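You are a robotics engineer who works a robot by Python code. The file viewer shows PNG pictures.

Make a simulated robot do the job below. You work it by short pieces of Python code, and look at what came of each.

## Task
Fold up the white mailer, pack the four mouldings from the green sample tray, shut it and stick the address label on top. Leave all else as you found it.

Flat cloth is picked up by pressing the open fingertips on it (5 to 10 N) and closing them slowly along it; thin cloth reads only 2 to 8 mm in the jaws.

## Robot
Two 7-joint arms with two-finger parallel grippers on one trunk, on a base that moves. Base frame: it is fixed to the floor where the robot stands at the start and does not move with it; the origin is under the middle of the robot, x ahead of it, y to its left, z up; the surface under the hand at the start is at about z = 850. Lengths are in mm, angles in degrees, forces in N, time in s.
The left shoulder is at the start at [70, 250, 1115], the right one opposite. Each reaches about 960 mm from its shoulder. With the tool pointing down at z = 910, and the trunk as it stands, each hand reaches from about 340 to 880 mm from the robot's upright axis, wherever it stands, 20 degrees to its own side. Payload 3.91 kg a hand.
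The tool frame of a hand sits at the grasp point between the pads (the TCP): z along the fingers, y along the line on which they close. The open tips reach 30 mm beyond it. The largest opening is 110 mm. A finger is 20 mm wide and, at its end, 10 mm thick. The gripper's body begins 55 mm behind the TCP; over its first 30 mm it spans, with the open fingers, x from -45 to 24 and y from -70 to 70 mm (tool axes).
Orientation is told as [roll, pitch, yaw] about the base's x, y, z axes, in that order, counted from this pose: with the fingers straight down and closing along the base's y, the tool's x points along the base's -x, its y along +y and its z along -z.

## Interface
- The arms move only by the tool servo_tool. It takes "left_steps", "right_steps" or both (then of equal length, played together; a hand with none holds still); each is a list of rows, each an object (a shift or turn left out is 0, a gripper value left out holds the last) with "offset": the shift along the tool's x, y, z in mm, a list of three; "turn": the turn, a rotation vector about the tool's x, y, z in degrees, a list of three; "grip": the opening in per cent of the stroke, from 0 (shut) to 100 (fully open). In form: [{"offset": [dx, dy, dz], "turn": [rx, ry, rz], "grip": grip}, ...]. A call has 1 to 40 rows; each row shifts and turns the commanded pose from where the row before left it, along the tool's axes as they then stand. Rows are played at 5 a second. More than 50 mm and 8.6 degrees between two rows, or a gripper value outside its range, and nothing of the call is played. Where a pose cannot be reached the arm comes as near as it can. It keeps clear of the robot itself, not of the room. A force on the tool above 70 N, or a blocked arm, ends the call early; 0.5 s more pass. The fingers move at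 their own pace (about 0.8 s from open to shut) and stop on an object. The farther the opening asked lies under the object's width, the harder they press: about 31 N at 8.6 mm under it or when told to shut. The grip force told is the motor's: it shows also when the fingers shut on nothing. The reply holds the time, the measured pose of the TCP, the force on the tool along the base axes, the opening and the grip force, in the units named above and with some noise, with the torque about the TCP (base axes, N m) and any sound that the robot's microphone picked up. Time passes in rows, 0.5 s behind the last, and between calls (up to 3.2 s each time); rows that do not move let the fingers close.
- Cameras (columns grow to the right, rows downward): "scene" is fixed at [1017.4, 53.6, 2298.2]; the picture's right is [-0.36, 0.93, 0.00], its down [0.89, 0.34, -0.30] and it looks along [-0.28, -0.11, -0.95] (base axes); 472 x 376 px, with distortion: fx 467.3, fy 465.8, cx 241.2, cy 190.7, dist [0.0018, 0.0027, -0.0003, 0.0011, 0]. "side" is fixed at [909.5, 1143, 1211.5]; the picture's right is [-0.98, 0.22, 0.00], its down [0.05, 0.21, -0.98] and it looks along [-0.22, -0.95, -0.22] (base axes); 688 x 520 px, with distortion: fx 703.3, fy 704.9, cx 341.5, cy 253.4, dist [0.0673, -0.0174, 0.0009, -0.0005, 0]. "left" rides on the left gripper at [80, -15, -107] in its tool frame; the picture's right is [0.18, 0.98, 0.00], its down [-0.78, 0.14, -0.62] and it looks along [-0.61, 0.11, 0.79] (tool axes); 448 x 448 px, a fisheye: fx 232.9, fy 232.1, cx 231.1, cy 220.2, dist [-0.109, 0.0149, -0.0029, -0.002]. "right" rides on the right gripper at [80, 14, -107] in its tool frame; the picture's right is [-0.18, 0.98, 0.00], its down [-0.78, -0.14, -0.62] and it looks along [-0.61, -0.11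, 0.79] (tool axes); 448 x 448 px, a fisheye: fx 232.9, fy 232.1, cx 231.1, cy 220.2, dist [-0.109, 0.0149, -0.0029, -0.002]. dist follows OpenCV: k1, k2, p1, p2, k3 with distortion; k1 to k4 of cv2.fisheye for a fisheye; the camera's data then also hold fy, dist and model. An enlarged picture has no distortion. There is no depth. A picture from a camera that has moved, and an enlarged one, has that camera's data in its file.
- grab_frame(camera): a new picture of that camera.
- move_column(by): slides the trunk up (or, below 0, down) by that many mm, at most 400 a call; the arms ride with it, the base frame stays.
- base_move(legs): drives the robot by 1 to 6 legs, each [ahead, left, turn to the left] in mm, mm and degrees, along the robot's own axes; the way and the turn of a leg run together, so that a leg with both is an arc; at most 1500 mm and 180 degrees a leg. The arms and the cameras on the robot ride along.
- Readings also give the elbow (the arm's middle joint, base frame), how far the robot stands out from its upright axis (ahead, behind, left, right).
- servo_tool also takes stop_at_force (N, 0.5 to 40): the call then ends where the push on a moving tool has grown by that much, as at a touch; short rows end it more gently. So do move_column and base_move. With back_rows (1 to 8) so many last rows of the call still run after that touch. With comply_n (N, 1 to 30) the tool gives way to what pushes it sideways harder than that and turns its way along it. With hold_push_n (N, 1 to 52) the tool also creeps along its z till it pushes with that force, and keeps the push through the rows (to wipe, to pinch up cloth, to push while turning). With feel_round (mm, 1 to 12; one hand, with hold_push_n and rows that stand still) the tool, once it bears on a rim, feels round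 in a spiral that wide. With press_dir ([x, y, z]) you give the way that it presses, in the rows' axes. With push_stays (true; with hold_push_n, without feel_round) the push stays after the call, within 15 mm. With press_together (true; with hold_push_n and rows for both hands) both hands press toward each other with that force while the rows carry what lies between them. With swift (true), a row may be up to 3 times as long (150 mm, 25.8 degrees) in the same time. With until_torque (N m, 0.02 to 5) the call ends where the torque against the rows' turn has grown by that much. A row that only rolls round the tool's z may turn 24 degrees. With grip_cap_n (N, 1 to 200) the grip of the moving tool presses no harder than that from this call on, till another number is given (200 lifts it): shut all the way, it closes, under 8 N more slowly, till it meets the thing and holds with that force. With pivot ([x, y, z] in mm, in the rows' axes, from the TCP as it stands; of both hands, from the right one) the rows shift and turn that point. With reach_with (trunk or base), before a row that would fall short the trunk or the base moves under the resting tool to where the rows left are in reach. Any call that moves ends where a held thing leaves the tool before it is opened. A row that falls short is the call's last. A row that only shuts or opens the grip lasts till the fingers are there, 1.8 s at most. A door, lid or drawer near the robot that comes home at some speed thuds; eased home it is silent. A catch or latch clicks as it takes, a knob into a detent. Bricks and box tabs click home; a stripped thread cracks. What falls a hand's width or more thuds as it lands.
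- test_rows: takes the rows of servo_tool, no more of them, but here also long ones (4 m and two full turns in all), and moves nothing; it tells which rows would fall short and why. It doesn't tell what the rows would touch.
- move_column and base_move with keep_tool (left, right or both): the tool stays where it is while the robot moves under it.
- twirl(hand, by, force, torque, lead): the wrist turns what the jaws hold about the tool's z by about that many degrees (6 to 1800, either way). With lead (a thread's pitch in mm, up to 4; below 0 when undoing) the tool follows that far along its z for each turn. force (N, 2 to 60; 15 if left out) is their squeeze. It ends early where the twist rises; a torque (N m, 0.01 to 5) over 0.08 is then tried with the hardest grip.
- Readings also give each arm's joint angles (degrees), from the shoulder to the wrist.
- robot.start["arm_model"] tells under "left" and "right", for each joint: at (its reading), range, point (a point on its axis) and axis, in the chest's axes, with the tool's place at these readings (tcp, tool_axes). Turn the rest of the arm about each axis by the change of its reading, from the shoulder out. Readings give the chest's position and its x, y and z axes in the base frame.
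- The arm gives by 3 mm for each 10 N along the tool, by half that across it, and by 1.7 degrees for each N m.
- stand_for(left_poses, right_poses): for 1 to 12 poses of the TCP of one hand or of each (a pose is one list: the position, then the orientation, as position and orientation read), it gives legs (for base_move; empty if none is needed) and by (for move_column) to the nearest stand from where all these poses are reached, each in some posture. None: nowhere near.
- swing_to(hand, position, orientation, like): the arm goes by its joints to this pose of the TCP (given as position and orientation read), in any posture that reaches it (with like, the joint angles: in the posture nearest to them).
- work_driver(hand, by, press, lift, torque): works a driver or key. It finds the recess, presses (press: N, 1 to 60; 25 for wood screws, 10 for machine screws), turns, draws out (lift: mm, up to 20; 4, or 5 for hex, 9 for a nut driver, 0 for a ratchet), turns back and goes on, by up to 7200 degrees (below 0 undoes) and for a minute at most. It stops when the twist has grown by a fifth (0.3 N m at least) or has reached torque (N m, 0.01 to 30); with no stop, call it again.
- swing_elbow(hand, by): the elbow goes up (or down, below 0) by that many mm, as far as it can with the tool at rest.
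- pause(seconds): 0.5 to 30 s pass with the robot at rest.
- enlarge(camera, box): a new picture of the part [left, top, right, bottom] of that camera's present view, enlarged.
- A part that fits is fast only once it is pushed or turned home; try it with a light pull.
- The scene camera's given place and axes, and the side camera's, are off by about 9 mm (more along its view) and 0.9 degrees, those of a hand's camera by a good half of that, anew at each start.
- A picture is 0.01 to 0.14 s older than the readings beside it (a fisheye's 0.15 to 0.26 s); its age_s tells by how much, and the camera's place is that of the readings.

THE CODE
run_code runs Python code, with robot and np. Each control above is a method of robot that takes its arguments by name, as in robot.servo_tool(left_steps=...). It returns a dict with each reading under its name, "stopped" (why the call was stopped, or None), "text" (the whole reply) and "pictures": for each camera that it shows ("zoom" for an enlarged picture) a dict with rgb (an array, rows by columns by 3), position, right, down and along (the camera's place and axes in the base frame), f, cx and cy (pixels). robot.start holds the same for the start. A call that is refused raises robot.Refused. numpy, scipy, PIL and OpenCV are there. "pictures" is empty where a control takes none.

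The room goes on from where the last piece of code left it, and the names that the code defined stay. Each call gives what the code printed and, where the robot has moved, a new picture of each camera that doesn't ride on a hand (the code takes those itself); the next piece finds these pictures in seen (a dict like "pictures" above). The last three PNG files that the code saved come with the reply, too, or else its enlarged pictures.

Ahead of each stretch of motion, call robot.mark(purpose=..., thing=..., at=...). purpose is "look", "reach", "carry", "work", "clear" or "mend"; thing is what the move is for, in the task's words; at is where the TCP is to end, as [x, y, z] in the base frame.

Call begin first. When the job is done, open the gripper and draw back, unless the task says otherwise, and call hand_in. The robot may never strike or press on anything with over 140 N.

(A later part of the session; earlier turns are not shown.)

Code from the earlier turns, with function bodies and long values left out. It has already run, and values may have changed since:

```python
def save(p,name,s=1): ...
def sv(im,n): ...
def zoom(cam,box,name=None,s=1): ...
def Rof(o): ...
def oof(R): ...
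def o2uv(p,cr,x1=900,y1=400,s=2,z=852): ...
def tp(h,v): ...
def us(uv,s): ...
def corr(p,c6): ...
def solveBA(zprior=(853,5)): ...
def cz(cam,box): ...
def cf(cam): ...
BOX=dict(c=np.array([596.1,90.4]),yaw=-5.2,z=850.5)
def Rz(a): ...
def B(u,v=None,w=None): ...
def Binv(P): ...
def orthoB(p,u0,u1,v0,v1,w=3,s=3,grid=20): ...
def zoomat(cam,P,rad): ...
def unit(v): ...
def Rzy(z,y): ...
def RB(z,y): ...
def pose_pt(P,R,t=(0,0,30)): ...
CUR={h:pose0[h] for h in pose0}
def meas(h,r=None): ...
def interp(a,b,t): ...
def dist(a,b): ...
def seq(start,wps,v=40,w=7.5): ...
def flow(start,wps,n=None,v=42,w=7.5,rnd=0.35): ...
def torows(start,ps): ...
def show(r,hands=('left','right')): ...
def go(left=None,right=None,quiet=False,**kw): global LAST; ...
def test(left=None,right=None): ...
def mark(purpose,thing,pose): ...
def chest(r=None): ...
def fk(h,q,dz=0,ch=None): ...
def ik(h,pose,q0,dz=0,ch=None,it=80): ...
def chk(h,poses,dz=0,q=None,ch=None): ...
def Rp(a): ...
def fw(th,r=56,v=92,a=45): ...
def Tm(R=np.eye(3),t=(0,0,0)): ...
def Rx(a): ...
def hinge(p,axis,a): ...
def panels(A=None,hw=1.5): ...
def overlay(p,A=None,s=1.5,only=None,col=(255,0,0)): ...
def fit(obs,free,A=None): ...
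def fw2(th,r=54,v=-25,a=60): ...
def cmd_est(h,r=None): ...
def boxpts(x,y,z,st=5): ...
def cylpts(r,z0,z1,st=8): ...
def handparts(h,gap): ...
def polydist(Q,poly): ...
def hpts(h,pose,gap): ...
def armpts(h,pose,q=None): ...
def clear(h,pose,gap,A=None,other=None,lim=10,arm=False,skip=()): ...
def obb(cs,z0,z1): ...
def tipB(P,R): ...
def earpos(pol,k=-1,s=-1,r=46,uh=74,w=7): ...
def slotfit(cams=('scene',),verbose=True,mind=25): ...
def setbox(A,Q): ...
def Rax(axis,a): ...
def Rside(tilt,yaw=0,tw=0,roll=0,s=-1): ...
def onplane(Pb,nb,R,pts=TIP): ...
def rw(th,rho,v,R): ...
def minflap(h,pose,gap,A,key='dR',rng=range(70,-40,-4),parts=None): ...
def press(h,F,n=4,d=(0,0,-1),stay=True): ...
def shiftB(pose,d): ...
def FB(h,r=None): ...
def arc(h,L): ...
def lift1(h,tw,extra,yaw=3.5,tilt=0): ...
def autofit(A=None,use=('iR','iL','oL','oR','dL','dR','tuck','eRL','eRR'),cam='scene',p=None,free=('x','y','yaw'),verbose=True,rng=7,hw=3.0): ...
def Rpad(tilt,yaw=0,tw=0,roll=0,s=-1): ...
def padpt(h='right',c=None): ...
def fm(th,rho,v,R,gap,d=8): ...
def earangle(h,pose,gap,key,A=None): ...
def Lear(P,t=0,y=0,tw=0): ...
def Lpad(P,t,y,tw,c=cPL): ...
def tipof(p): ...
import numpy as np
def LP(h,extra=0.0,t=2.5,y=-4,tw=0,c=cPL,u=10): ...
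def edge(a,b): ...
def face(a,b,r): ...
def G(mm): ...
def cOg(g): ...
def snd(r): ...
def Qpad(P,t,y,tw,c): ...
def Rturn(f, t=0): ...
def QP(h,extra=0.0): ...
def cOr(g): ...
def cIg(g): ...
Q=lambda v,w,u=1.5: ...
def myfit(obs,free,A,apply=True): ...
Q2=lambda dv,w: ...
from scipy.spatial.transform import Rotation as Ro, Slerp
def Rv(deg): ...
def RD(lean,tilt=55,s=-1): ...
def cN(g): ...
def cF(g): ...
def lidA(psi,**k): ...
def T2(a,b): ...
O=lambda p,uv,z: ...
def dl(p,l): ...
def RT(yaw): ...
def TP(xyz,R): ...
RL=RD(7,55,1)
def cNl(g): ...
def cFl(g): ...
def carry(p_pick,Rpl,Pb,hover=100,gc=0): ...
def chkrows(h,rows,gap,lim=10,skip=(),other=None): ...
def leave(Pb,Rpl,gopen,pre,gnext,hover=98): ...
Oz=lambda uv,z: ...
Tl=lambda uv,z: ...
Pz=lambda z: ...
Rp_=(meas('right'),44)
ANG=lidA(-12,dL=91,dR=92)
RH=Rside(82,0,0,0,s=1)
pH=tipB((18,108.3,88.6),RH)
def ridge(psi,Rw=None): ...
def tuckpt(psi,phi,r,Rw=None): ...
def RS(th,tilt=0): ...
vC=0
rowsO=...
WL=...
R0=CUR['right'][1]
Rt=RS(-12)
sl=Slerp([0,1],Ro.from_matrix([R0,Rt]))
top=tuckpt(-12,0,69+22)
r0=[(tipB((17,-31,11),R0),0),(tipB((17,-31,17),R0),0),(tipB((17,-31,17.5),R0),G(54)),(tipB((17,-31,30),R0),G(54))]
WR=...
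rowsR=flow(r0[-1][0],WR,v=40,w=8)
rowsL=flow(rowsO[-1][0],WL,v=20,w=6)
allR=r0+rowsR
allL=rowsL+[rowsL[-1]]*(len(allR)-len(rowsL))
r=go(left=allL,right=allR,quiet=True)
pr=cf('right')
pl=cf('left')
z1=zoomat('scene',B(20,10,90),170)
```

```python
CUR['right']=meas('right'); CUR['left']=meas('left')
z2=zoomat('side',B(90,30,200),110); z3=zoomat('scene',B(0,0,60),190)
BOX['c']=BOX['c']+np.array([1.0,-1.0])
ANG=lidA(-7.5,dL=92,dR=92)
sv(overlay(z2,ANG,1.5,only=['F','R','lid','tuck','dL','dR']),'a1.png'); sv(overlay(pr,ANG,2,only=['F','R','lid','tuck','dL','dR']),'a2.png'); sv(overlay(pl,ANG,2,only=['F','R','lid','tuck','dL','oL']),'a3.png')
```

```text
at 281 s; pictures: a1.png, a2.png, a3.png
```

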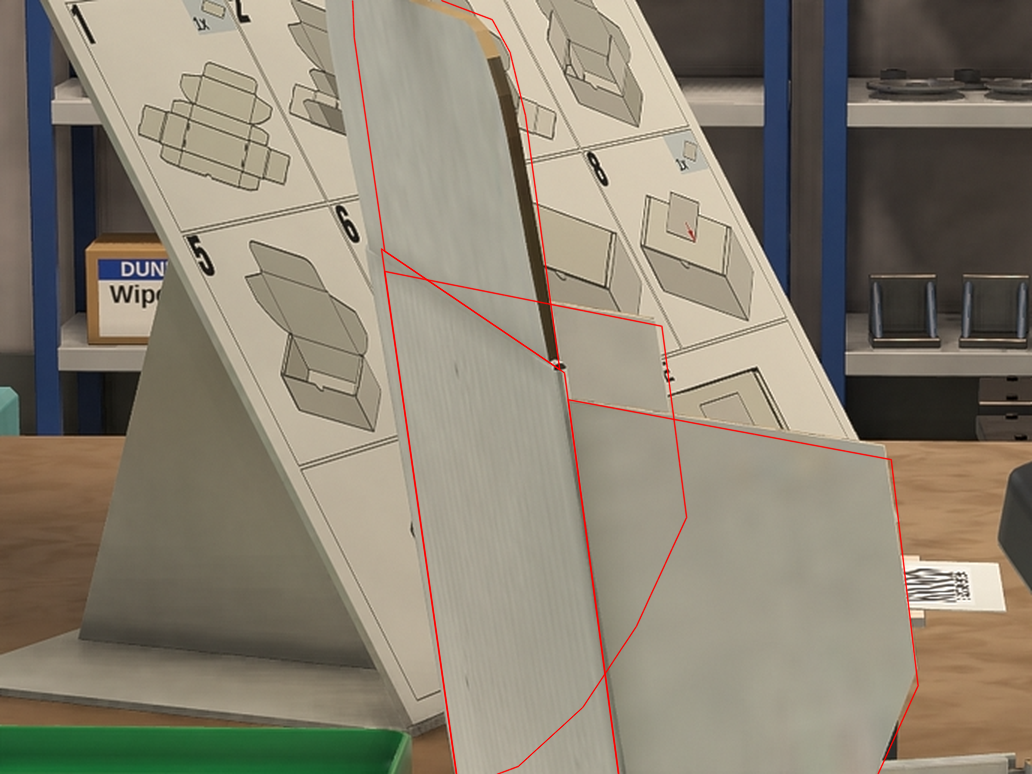

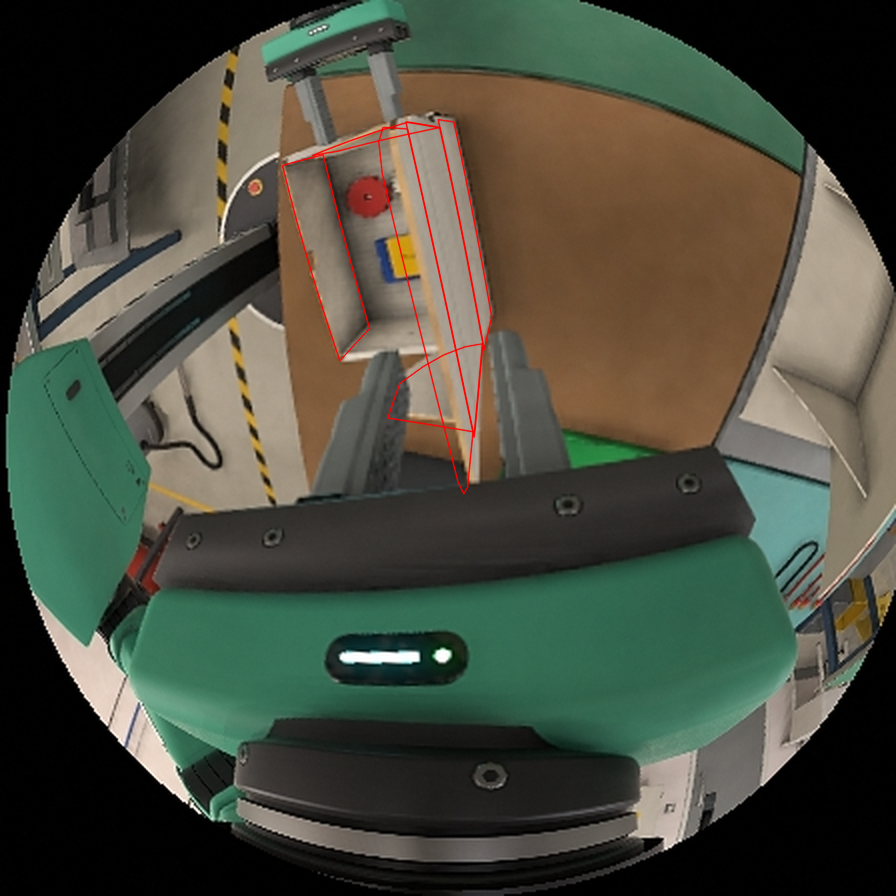

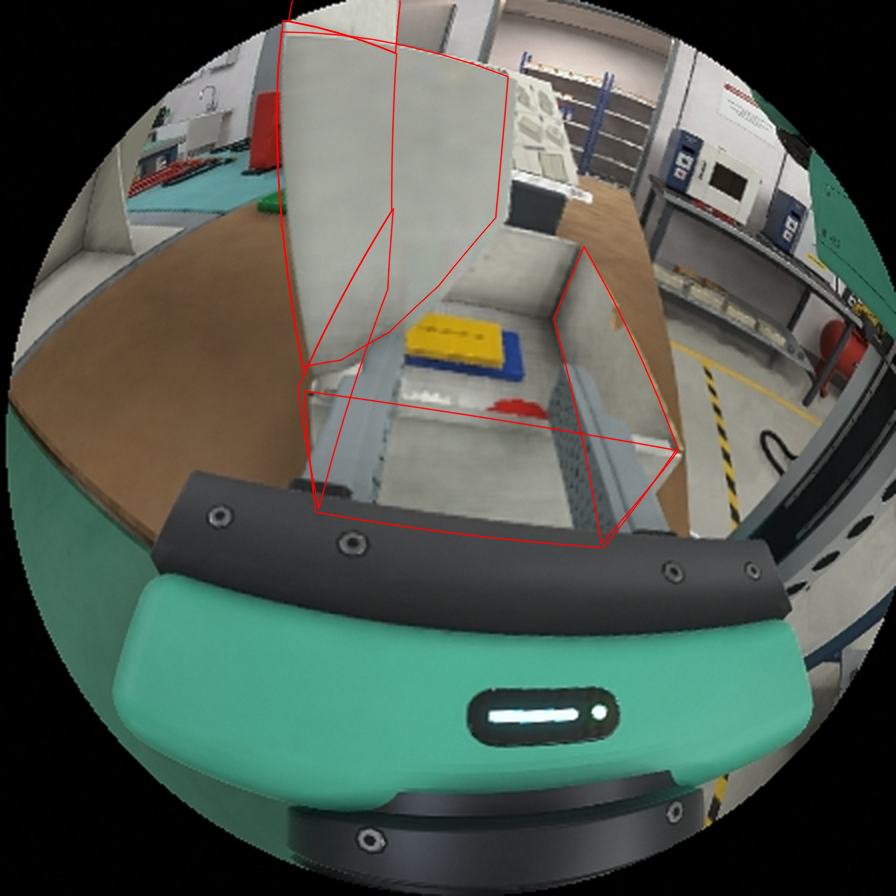

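```python
ANG=lidA(-8,dL=92,dR=92,tuck=-3)
mark('reach','mailer left wall',tipB((17,108.3,88.6),RH))
r=go(left=[(tipB((17,108.5,w),RH),G(50)) for w in (92,89.5,87.5,85.5,83.5,81.5)],quiet=True,stop_at_force=14)
print(r['stopped'],FB('left'),tipof(meas('left')),tipof(CUR['left']))
q=tuckpt(-8,-3,40)+np.array([0,1.0]); q2=tuckpt(-8,-3,78)
pP=tipB((q[0],0,q[1]),RS(-11))
mark('reach','mailer tuck flap',pP)
r=go(right=seq(CUR['right'],[(tipB((q2[0],0,q2[1]),RS(-11)),G(30),18),(pP,G(30),15),(pP,0),(pP,0)]),quiet=True,grip_cap_n=22)
print(r['stopped'],FB('left'),FB('right'),tipof(meas('right')),q,r['right_finger_gap'],r['right_gripper_force'])
pl=cf('left'); save(pl,'a3.png',2); z2=zoomat('side',B(90,30,230),110); sv(overlay(z2,ANG,1.2,only=['lid','tuck']),'a1.png')
```

```text
None [-0.2 -0.7 12.4] [ 18.72 108.03  86.99] [ 17.  108.5  81.5]
None [ 0.23 -0.32 11.98] [ 0.32 -0.71  0.57] [102.56  -2.81 253.2 ] [102.9  254.28] 2.4 19.0
at 286 s; pictures: scene, side, a3.png, a1.png
```

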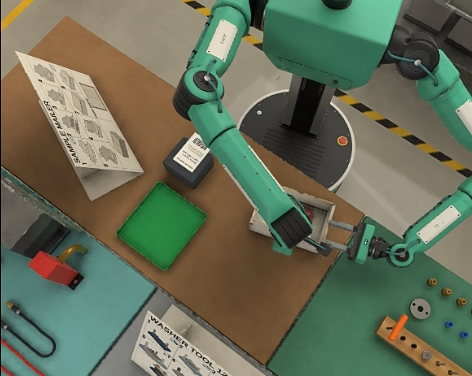

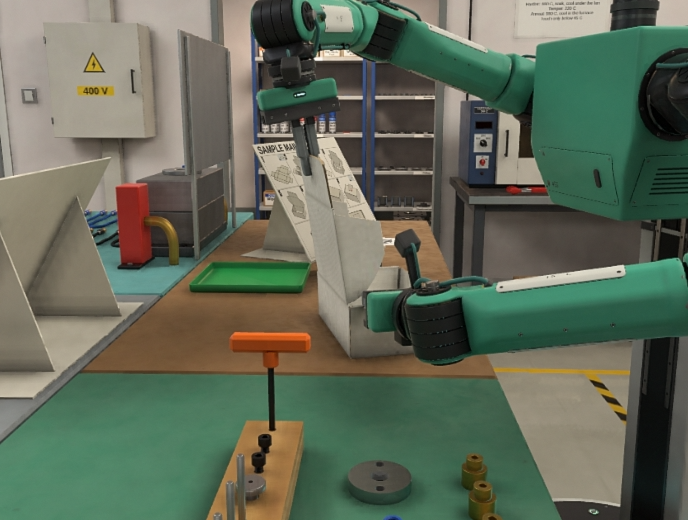

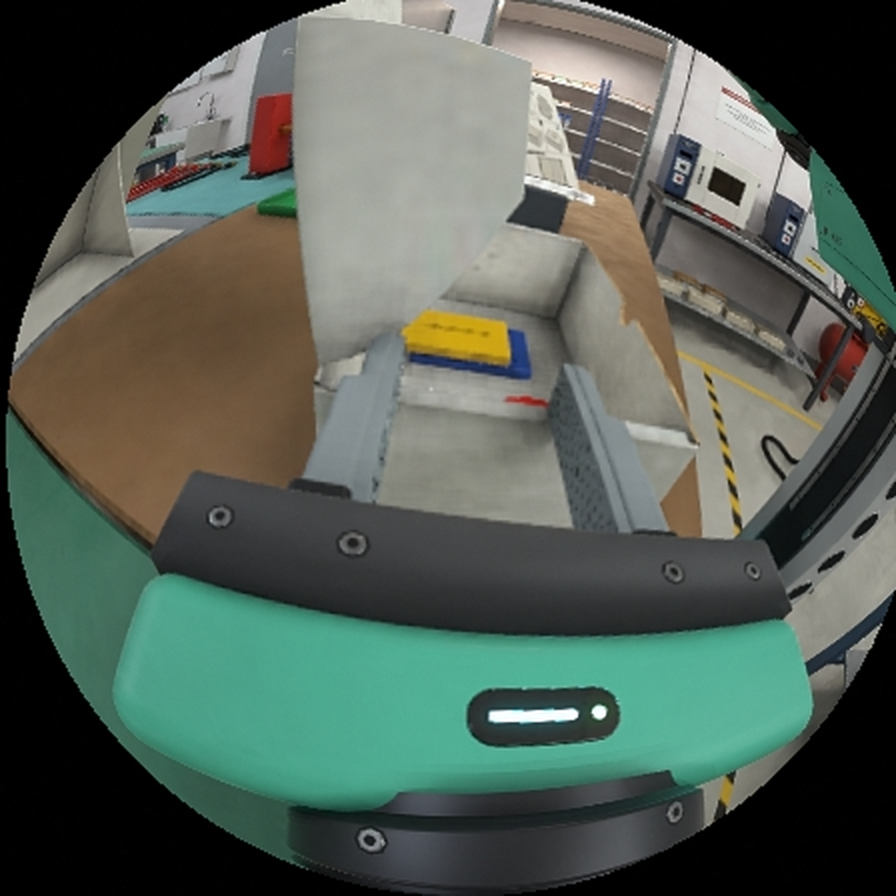

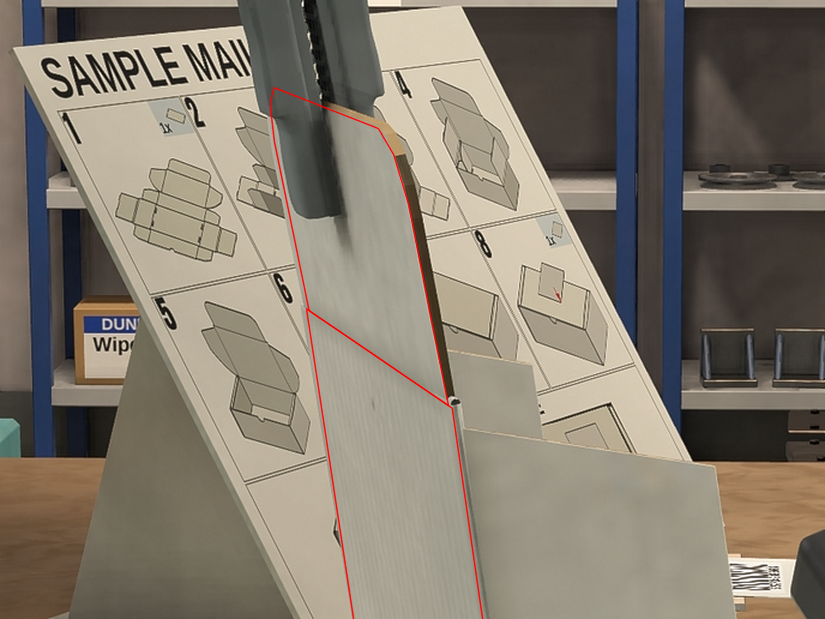

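```python
def TK(psi,phi,dw=0.8):
    q=tuckpt(psi,phi,39.5); return tipB((q[0],0,q[1]+dw),RS(psi+phi))
path=[(-8-17*f,-3+124*f) for f in np.linspace(0,1,17)[1:]]
rowsT=[(TK(a,b),0) for a,b in path]
print(test(right=rowsT)['text'])
mark('work','mailer tuck flap',rowsT[-1][0])
r=go(right=rowsT[:7],quiet=True)
print(path[6],r['stopped'],FB('left'),FB('right'),r['right_wrist_torque'],tipof(meas('right')),tipof(CUR['right']),r['right_finger_gap'])
z2=zoomat('side',B(70,30,190),140); sv(overlay(z2,lidA(path[6][0],tuck=path[6][1]),1.2,only=['lid','tuck','R']),'a1.png')
```

```text
every row is in reach
every row is in reach
(np.float64(-15.4375), np.float64(51.25)) None [ 0.3  0.3 12.7] [-1.41 -2.69  6.5 ] [0.11, 0.06, 0.25] [ 87.18  -3.06 244.72] [ 89.81  -0.   243.19] 2.4
at 288 s; pictures: scene, side, a1.png
```

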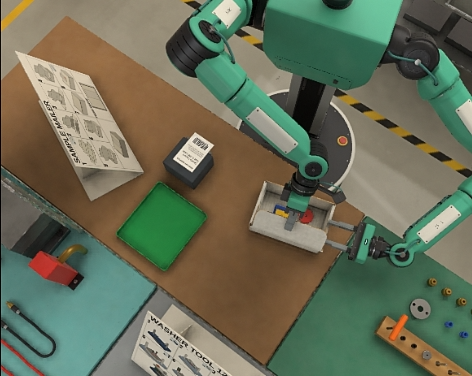

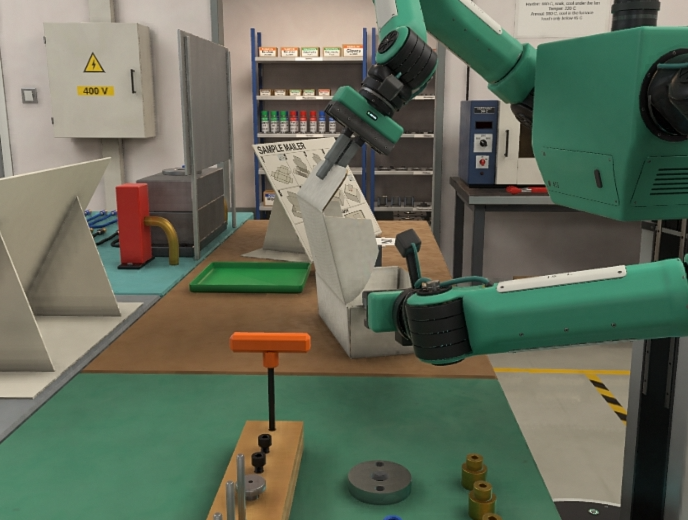

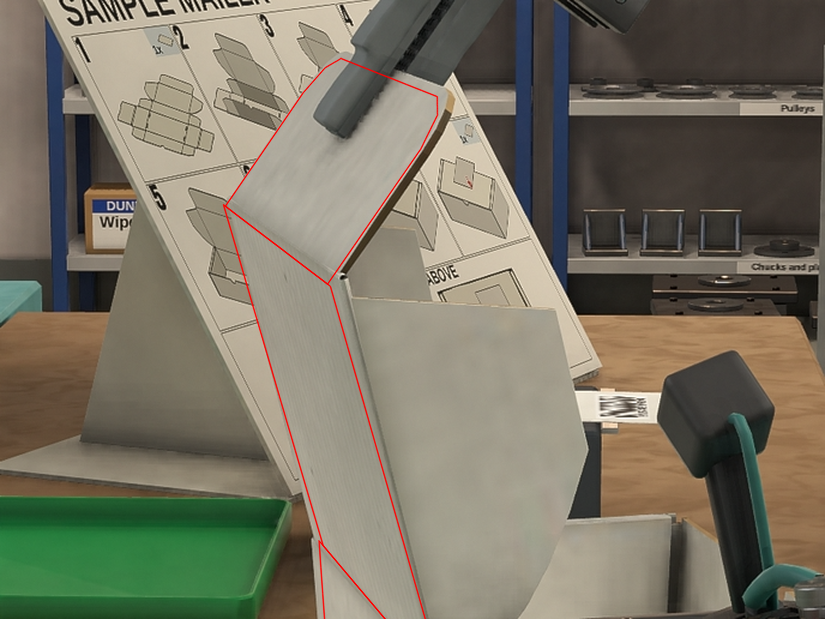

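```python
rowsT=[(TK(a,b,1.6),0) for a,b in path[7:]]
r=go(right=rowsT+[rowsT[-1]]*2,quiet=True)
print(path[-1],r['stopped'],FB('left'),FB('right'),r['right_wrist_torque'],tipof(meas('right')),tipof(CUR['right']),r['right_finger_gap'],r['right_joint angles'])
z2=zoomat('side',B(50,30,170),140); sv(overlay(z2,lidA(path[-1][0],tuck=path[-1][1]),1.2,only=['lid','tuck','R']),'a1.png')
```

```text
(np.float64(-25.0), np.float64(121.0)) None [ 0.66 -0.14  9.54] [-5.86 -1.53 20.43] [-0.02, 0.24, 0.2] [ 91.54  -2.45 203.49] [ 95.38  -0.   199.82] 3.8 [111.8, -17.3, -139.9, 105.0, -157.1, 102.2, 58.1]
at 290 s; pictures: scene, side, a1.png
```

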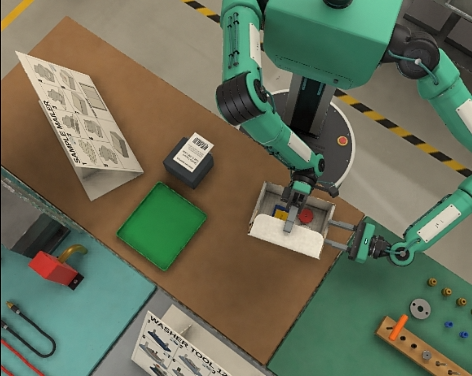

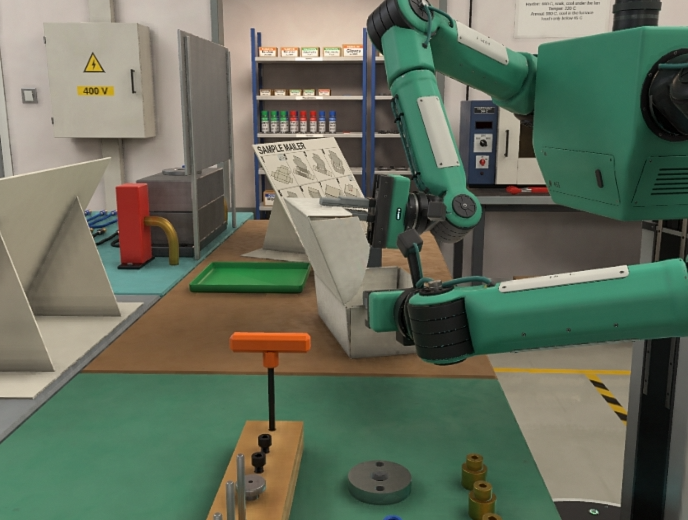

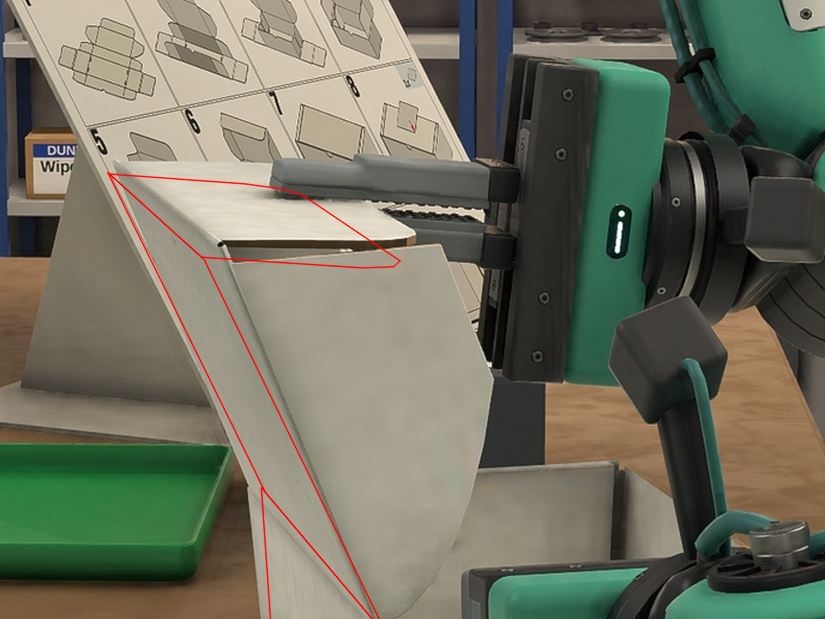

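```python
def TK(psi,phi,dw=0.8):
    q=tuckpt(psi,phi,39.5); e=np.array([-np.sin(np.radians(psi)),np.cos(np.radians(psi))]); q=q+dw*e
    return tipB((q[0],0,q[1]),RS(psi+phi))
for end in [(25,58),(32,55)]:
    path=[(-25+(end[0]+25)*f,121+(end[1]-121)*f) for f in np.linspace(0,1,13)[1:]]
    rowsT=[(TK(a,b,1.6+2.2*min(1,(i+1)/2)*np.sin(np.radians(min(b,90)))**2),0) for i,(a,b) in enumerate(path)]
    print(end,test(right=rowsT)['text'])
    chk('right',[x[0] for x in rowsT[3::4]])
    print(clear('right',rowsT[-1][0],3,lidA(end[0],tuck=end[1]),other=(meas('left'),50),lim=18,skip=('tuck',)))
```

```text
every row is in reach
(25, 58) every row is in reach
[ 115.  -17. -135.  111. -152.  102.   57.] err 0 0 margin 6 elbowB [-109. -206.  514.] wristB [-163.   -0.  210.]
[ 118.  -17. -131.  116. -146.  104.   59.] err 0 0 margin 6 elbowB [-119. -199.  530.] wristB [-204.   -0.  230.]
[ 118.  -19. -128.  120. -140.  105.   61.] err 0 0 margin 4 elbowB [-125. -189.  534.] wristB [-242.   -0.  237.]

every row is in reach
(32, 55) every row is in reach
[ 115.  -18. -136.  111. -152.  104.   58.] err 0 0 margin 5 elbowB [-111. -199.  512.] wristB [-168.   -0.  205.]
[ 117.  -20. -133.  117. -146.  107.   61.] err 0 0 margin 3 elbowB [-122. -184.  523.] wristB [-216.   -0.  216.]
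[ 116.  -23. -131.  120. -141.  110.   64.] err 0 0 margin 0 elbowB [-128. -165.  516.] wristB [-258.   -0.  211.]
at 290 s; pictures: scene, side
```

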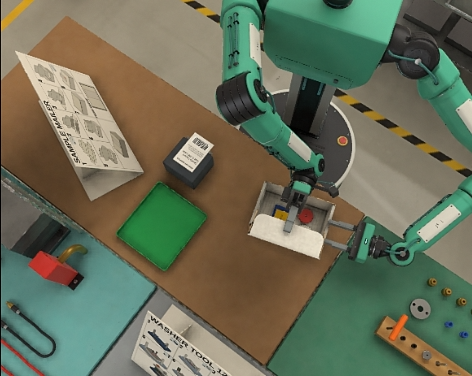

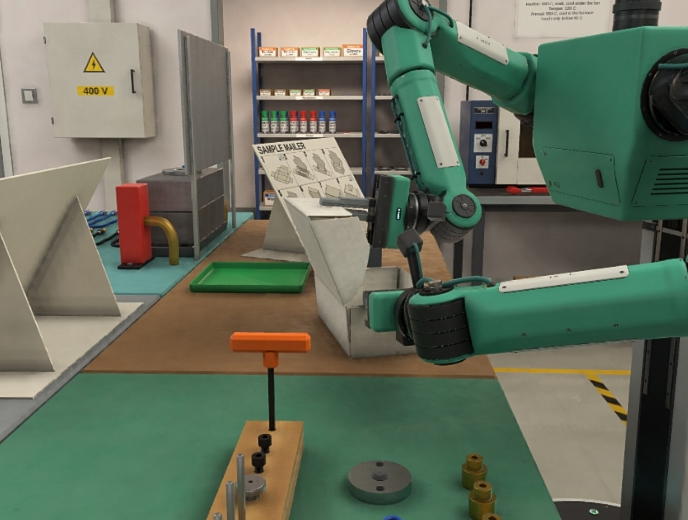

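```python
end=(24,61)
path=[(-25+(end[0]+25)*f,121+(end[1]-121)*f) for f in np.linspace(0,1,12)[1:]]
rowsT=[(TK(a,b,1.9+2.3*(b-55)/65),0) for a,b in path]
mark('work','mailer lid',rowsT[-1][0])
r=go(right=rowsT+[rowsT[-1]]*2,quiet=True)
print(path[-1],r['stopped'],FB('left'),FB('right'),r['right_wrist_torque'],tipof(meas('right')),tipof(CUR['right']),r['right_finger_gap'],snd(r))
A=lidA(end[0],tuck=end[1])
z2=zoomat('side',B(20,30,150),140); sv(overlay(z2,A,1.2,only=['lid','tuck','R','dL']),'a1.png')
pl=cf('left'); sv(overlay(pl,A,2,only=['lid','dL','oL']),'a3.png')
z1=zoomat('scene',B(20,10,90),170); sv(overlay(z1,A,2,only=['F','R','lid','tuck','oL','oR']),'a2.png')
```

```text
(np.float64(24.0), np.float64(61.0)) None [ 0.09  0.24 11.97] [ 0.55 -3.76  3.6 ] [-0.02, -0.25, -0.08] [-20.85  -2.01 208.86] [-20.83  -0.   208.72] 2.3 []
at 293 s; pictures: scene, side, a1.png, a3.png, a2.png
```

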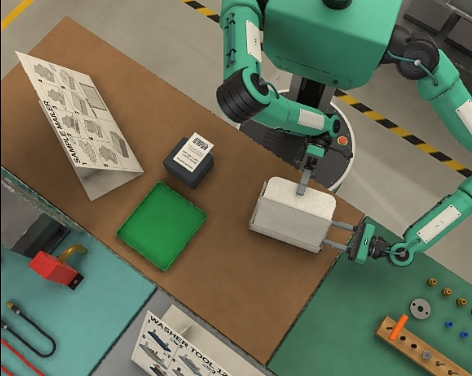

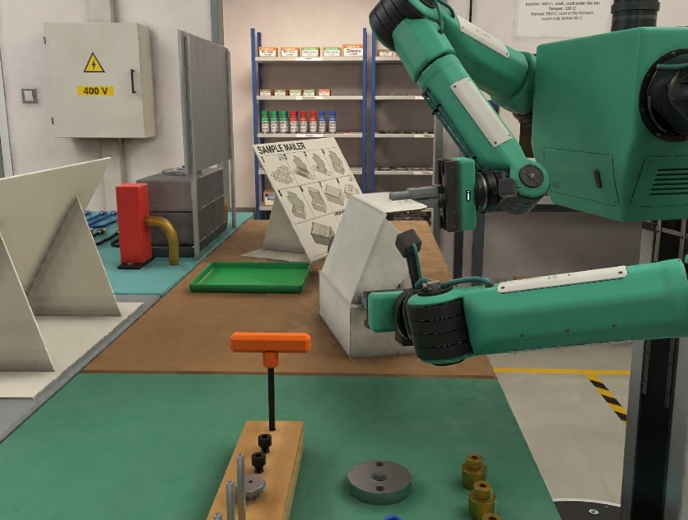

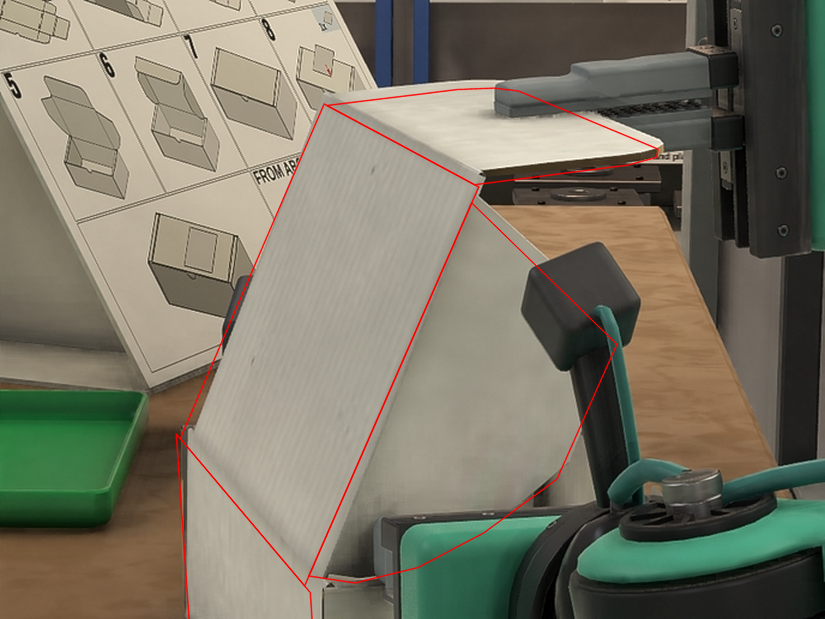

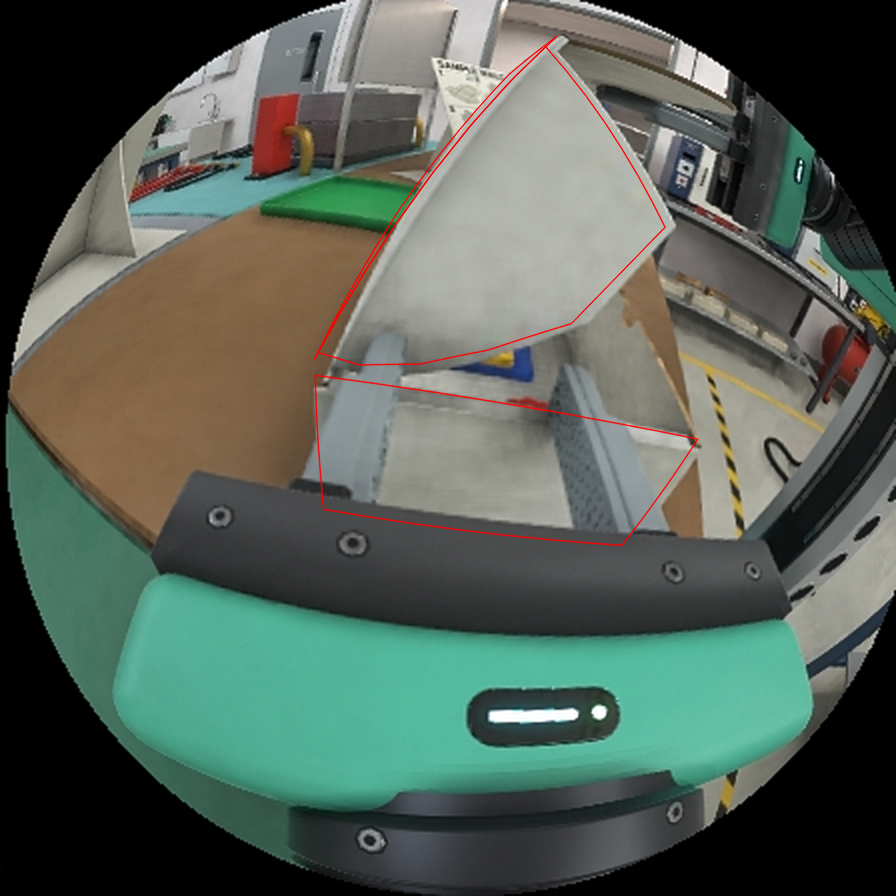

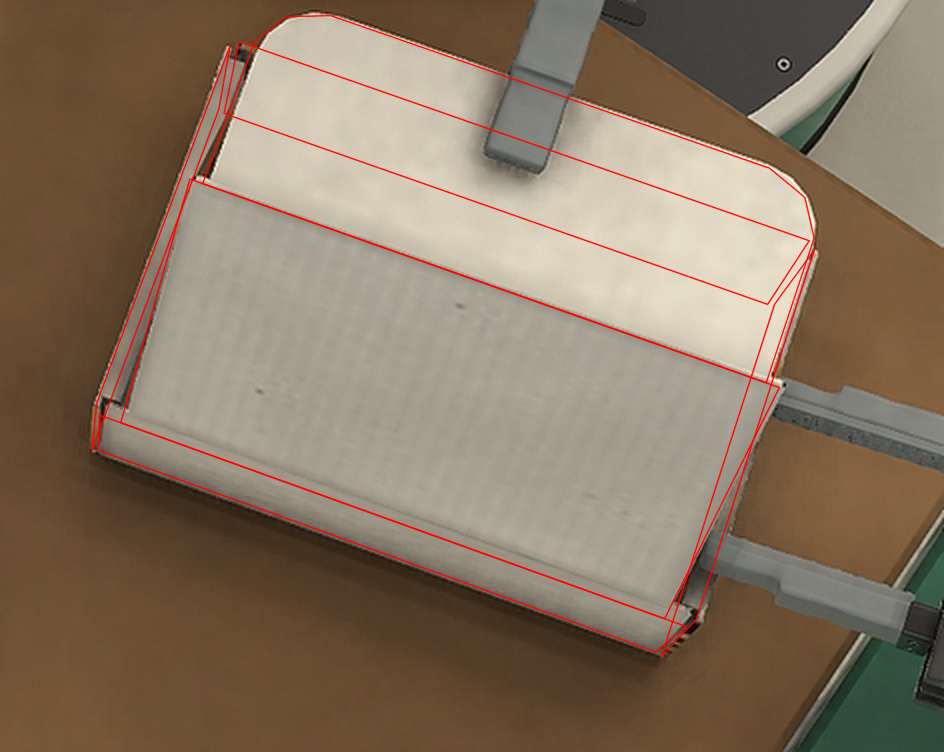

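```python
p=CUR['right']; p2=(p[0]+p[1]@np.array([0,0,-8.])+np.array([0,0,6.]),Rv(5)@p[1])
mark('clear','mailer tuck flap',p2)
r=go(right=[(p,G(25)),(p2,G(50)),(p2,G(50))],quiet=True)
print(r['stopped'],FB('left'),FB('right'),tipof(meas('right')),r['right_finger_gap'],snd(r))
A=lidA(10,tuck=60)
z2=zoomat('side',B(20,30,170),140); sv(overlay(z2,A,1.5,only=['lid','tuck','R']),'a1.png')
z1=zoomat('scene',B(20,10,90),170); sv(overlay(z1,A,2,only=['F','R','lid','tuck','oL','oR']),'a2.png')
```

```text
None [-0.5 -0.9 13.3] [ 0.2  0.6 -0.2] [-28.59  -2.94 210.95] 50.4 []
at 295 s; pictures: scene, side, a1.png, a2.png
```

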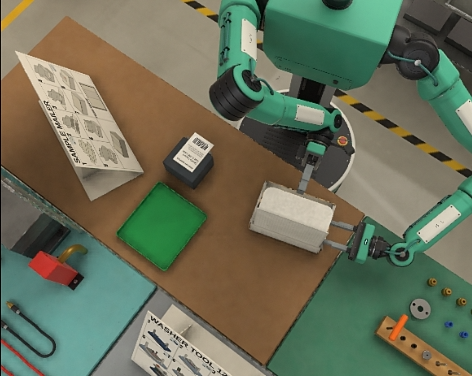

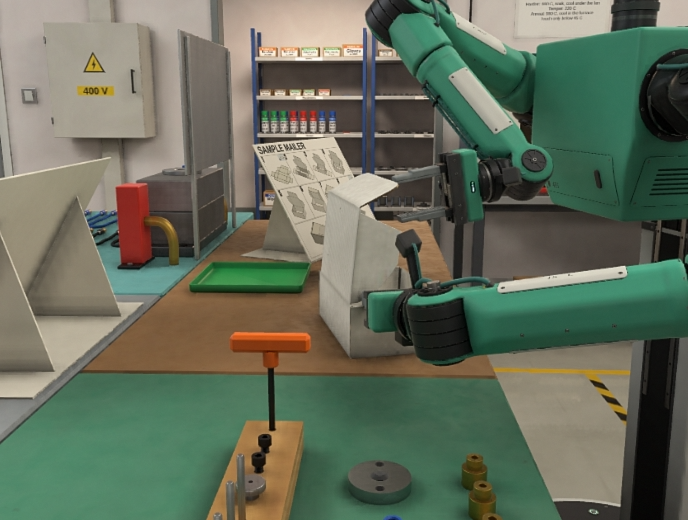

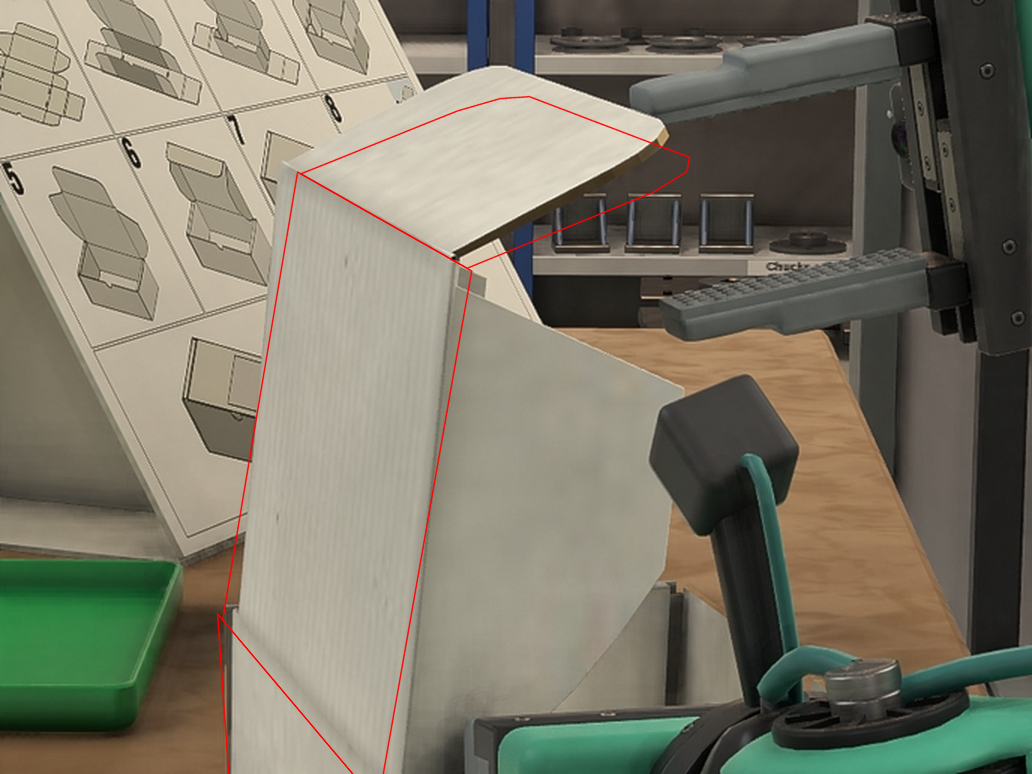

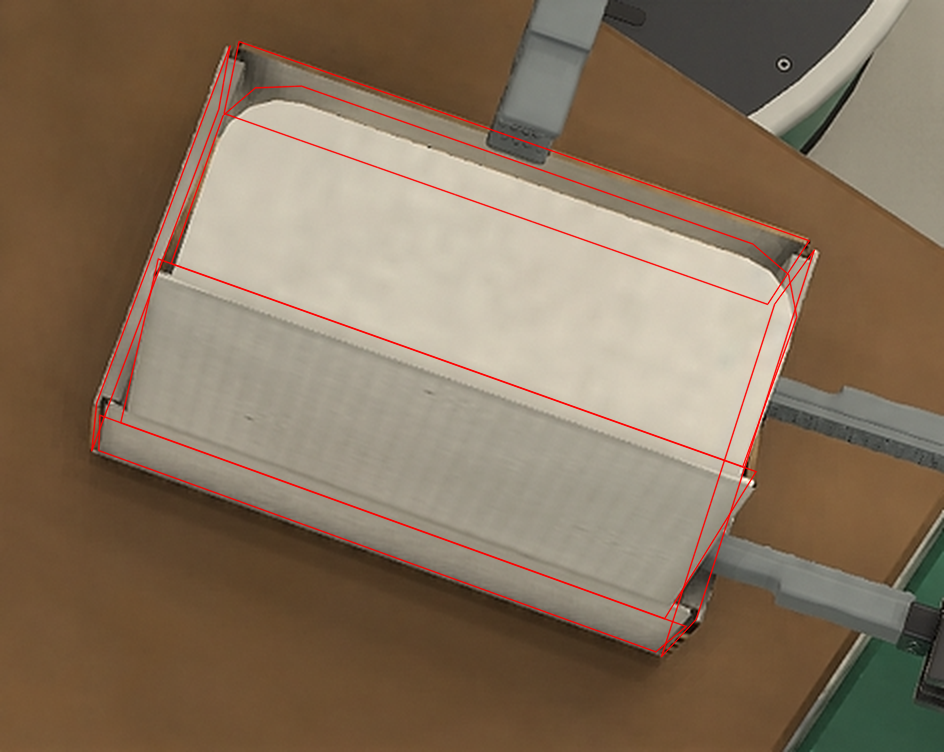

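```python
CUR['right']=meas('right'); ANG['R']=90; Lp_=(meas('left'),50)
HH=np.array([71.5,76.8]); LL=140.5
def geo(psi,phi,r):
    a=np.radians(psi); th=np.radians(psi+phi)
    e=np.array([-np.sin(a),np.cos(a)]); n=np.array([np.cos(a),np.sin(a)])
    rd=HH+LL*e; N=rd+r*np.array([-np.sin(th),np.cos(th)])+1.8*np.array([np.cos(th),np.sin(th)])
    return rd,N,e,n
def strad(psi,phi,r=40,g=52,thmin=-20):
    rd,N,e,n=geo(psi,phi,r)
    ths=np.arange(80,-70,-0.1); best=thmin
    for t in ths:
        F=N+g*np.array([np.cos(np.radians(t)),np.sin(np.radians(t))])
        if t<psi and (F-HH)@n<1.8: best=t; break
    t=max(best,thmin); F=N+g*np.array([np.cos(np.radians(t)),np.sin(np.radians(t))])
    return pose_pt(B(N[0],0,N[1]),RS(t),np.array([0,-g/2,30.])),t,N,F,(rd-F)@e,(F-HH)@n
st=[(7,54),(11,67),(16,78),(22,88),(29,97),(37,103),(46,107),(54,108),(60,108),(65,108),(69,107)]
WS=[]
for a,b in st:
    p,t,N,F,d,cl=strad(a,b); WS.append((p,G(52)))
    rd,E,_,_=geo(a,b,69)
    print(a,b,'th',round(t),'N',np.round(N),'F',np.round(F),'d',round(d),'cl',round(cl,1),'edge',np.round(E),clear('right',p,52,lidA(a,tuck=b,dL=92,dR=92),other=Lp_,lim=10,skip=('lid','tuck')))
Wa=[(tipB((-48,-2,250),RS(58)),G(52)),(tipB((-18,-1,292),RS(22)),G(52)),(tipB((38,0,262),RS(-14)),G(52)),WS[0]]
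rowsA=flow(CUR['right'],Wa,v=35,w=8.2)
for p,gg in rowsA[:-1]:
    c=clear('right',p,52,lidA(7,tuck=56),other=Lp_,lim=10)
    if c: print(np.round(tipof(p)),c)
rowsS=seq(WS[0][0],[(p,gg,14) for p,gg in WS[1:]])
print(len(rowsA),len(rowsS),test(right=rowsA+rowsS)['text'])
```

```text
7 54 th -20 N [ 20. 237.] F [ 69. 219.] d -1 cl 15.0 edge [ -5. 251.] 
11 67 th -20 N [  6. 225.] F [ 55. 207.] d 9 cl 8.5 edge [-22. 231.] 
16 78 th -20 N [ -7. 211.] F [ 42. 193.] d 20 cl 3.3 edge [-36. 209.] 
22 88 th -15 N [-19. 195.] F [ 31. 182.] d 28 cl 1.8 edge [-47. 185.] 
29 97 th -8 N [-30. 178.] F [ 21. 171.] d 34 cl 1.8 edge [-53. 161.] 
37 103 th -1 N [-40. 160.] F [ 12. 159.] d 39 cl 1.8 edge [-59. 137.] 
46 107 th 7 N [-49. 140.] F [  2. 146.] d 43 cl 1.7 edge [-62. 114.] 
54 108 th 15 N [-56. 122.] F [ -6. 135.] d 43 cl 1.8 edge [-65.  94.] 
60 108 th 21 N [-60. 108.] F [-12. 127.] d 43 cl 1.8 edge [-66.  80.] 
65 108 th 26 N [-62.  97.] F [-16. 119.] d 43 cl 1.8 edge [-66.  68.] 
69 107 th 30 N [-64.  87.] F [-19. 114.] d 43 cl 1.7 edge [-66.  58.] f-~F 6
[ 43.  -0. 239.] f-~tuck 9
every row is in reach
15 18 every row is in reach
at 295 s; pictures: scene, side
```

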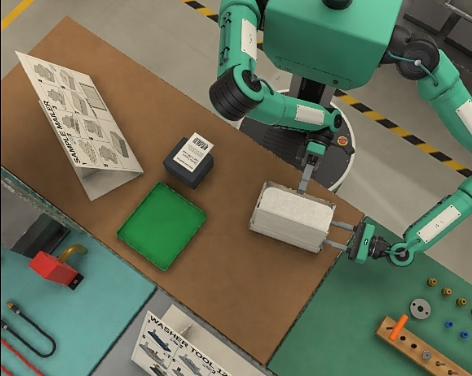

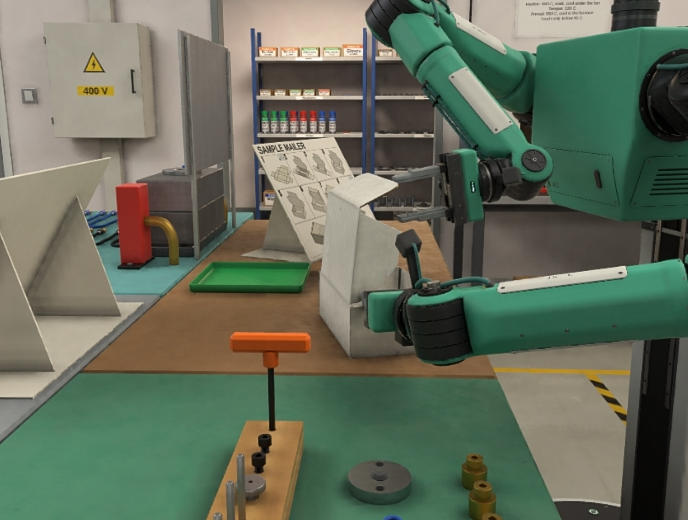

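```python
mark('reach','mailer lid',WS[0][0])
r=go(right=rowsA,quiet=True,grip_cap_n=200)
print(r['stopped'],FB('right'),meas('right')[0]-CUR['right'][0],r['right_finger_gap'])
CUR['right']=meas('right')
rowsS=seq(CUR['right'],[(p,gg,14) for p,gg in WS[1:7]])
mark('work','mailer lid',WS[6][0])
r=go(right=rowsS+[rowsS[-1]],quiet=True)
print(r['stopped'],FB('left'),FB('right'),meas('right')[0]-CUR['right'][0],r['right_finger_gap'],r['right_gripper_force'],snd(r))
A=lidA(46,tuck=107)
z2=zoomat('side',B(0,30,130),130); sv(overlay(z2,A,1.5,only=['lid','tuck','R','F']),'a1.png')
pl=cf('left'); sv(overlay(pl,A,2,only=['lid','tuck','F','oL']),'a3.png')
z1=zoomat('scene',B(0,10,90),170); sv(overlay(z1,A,2,only=['F','R','lid','oL','oR']),'a2.png')
```

```text
None [-0.6 -0.1 -0.4] [-0.62  0.22 -0.82] 52.3
None [ 0.2 -0.6 11.4] [-1.2   0.11  3.6 ] [-0.37 -0.17  0.6 ] 52.4 1.3 []
at 301 s; pictures: scene, side, a1.png, a3.png, a2.png
```

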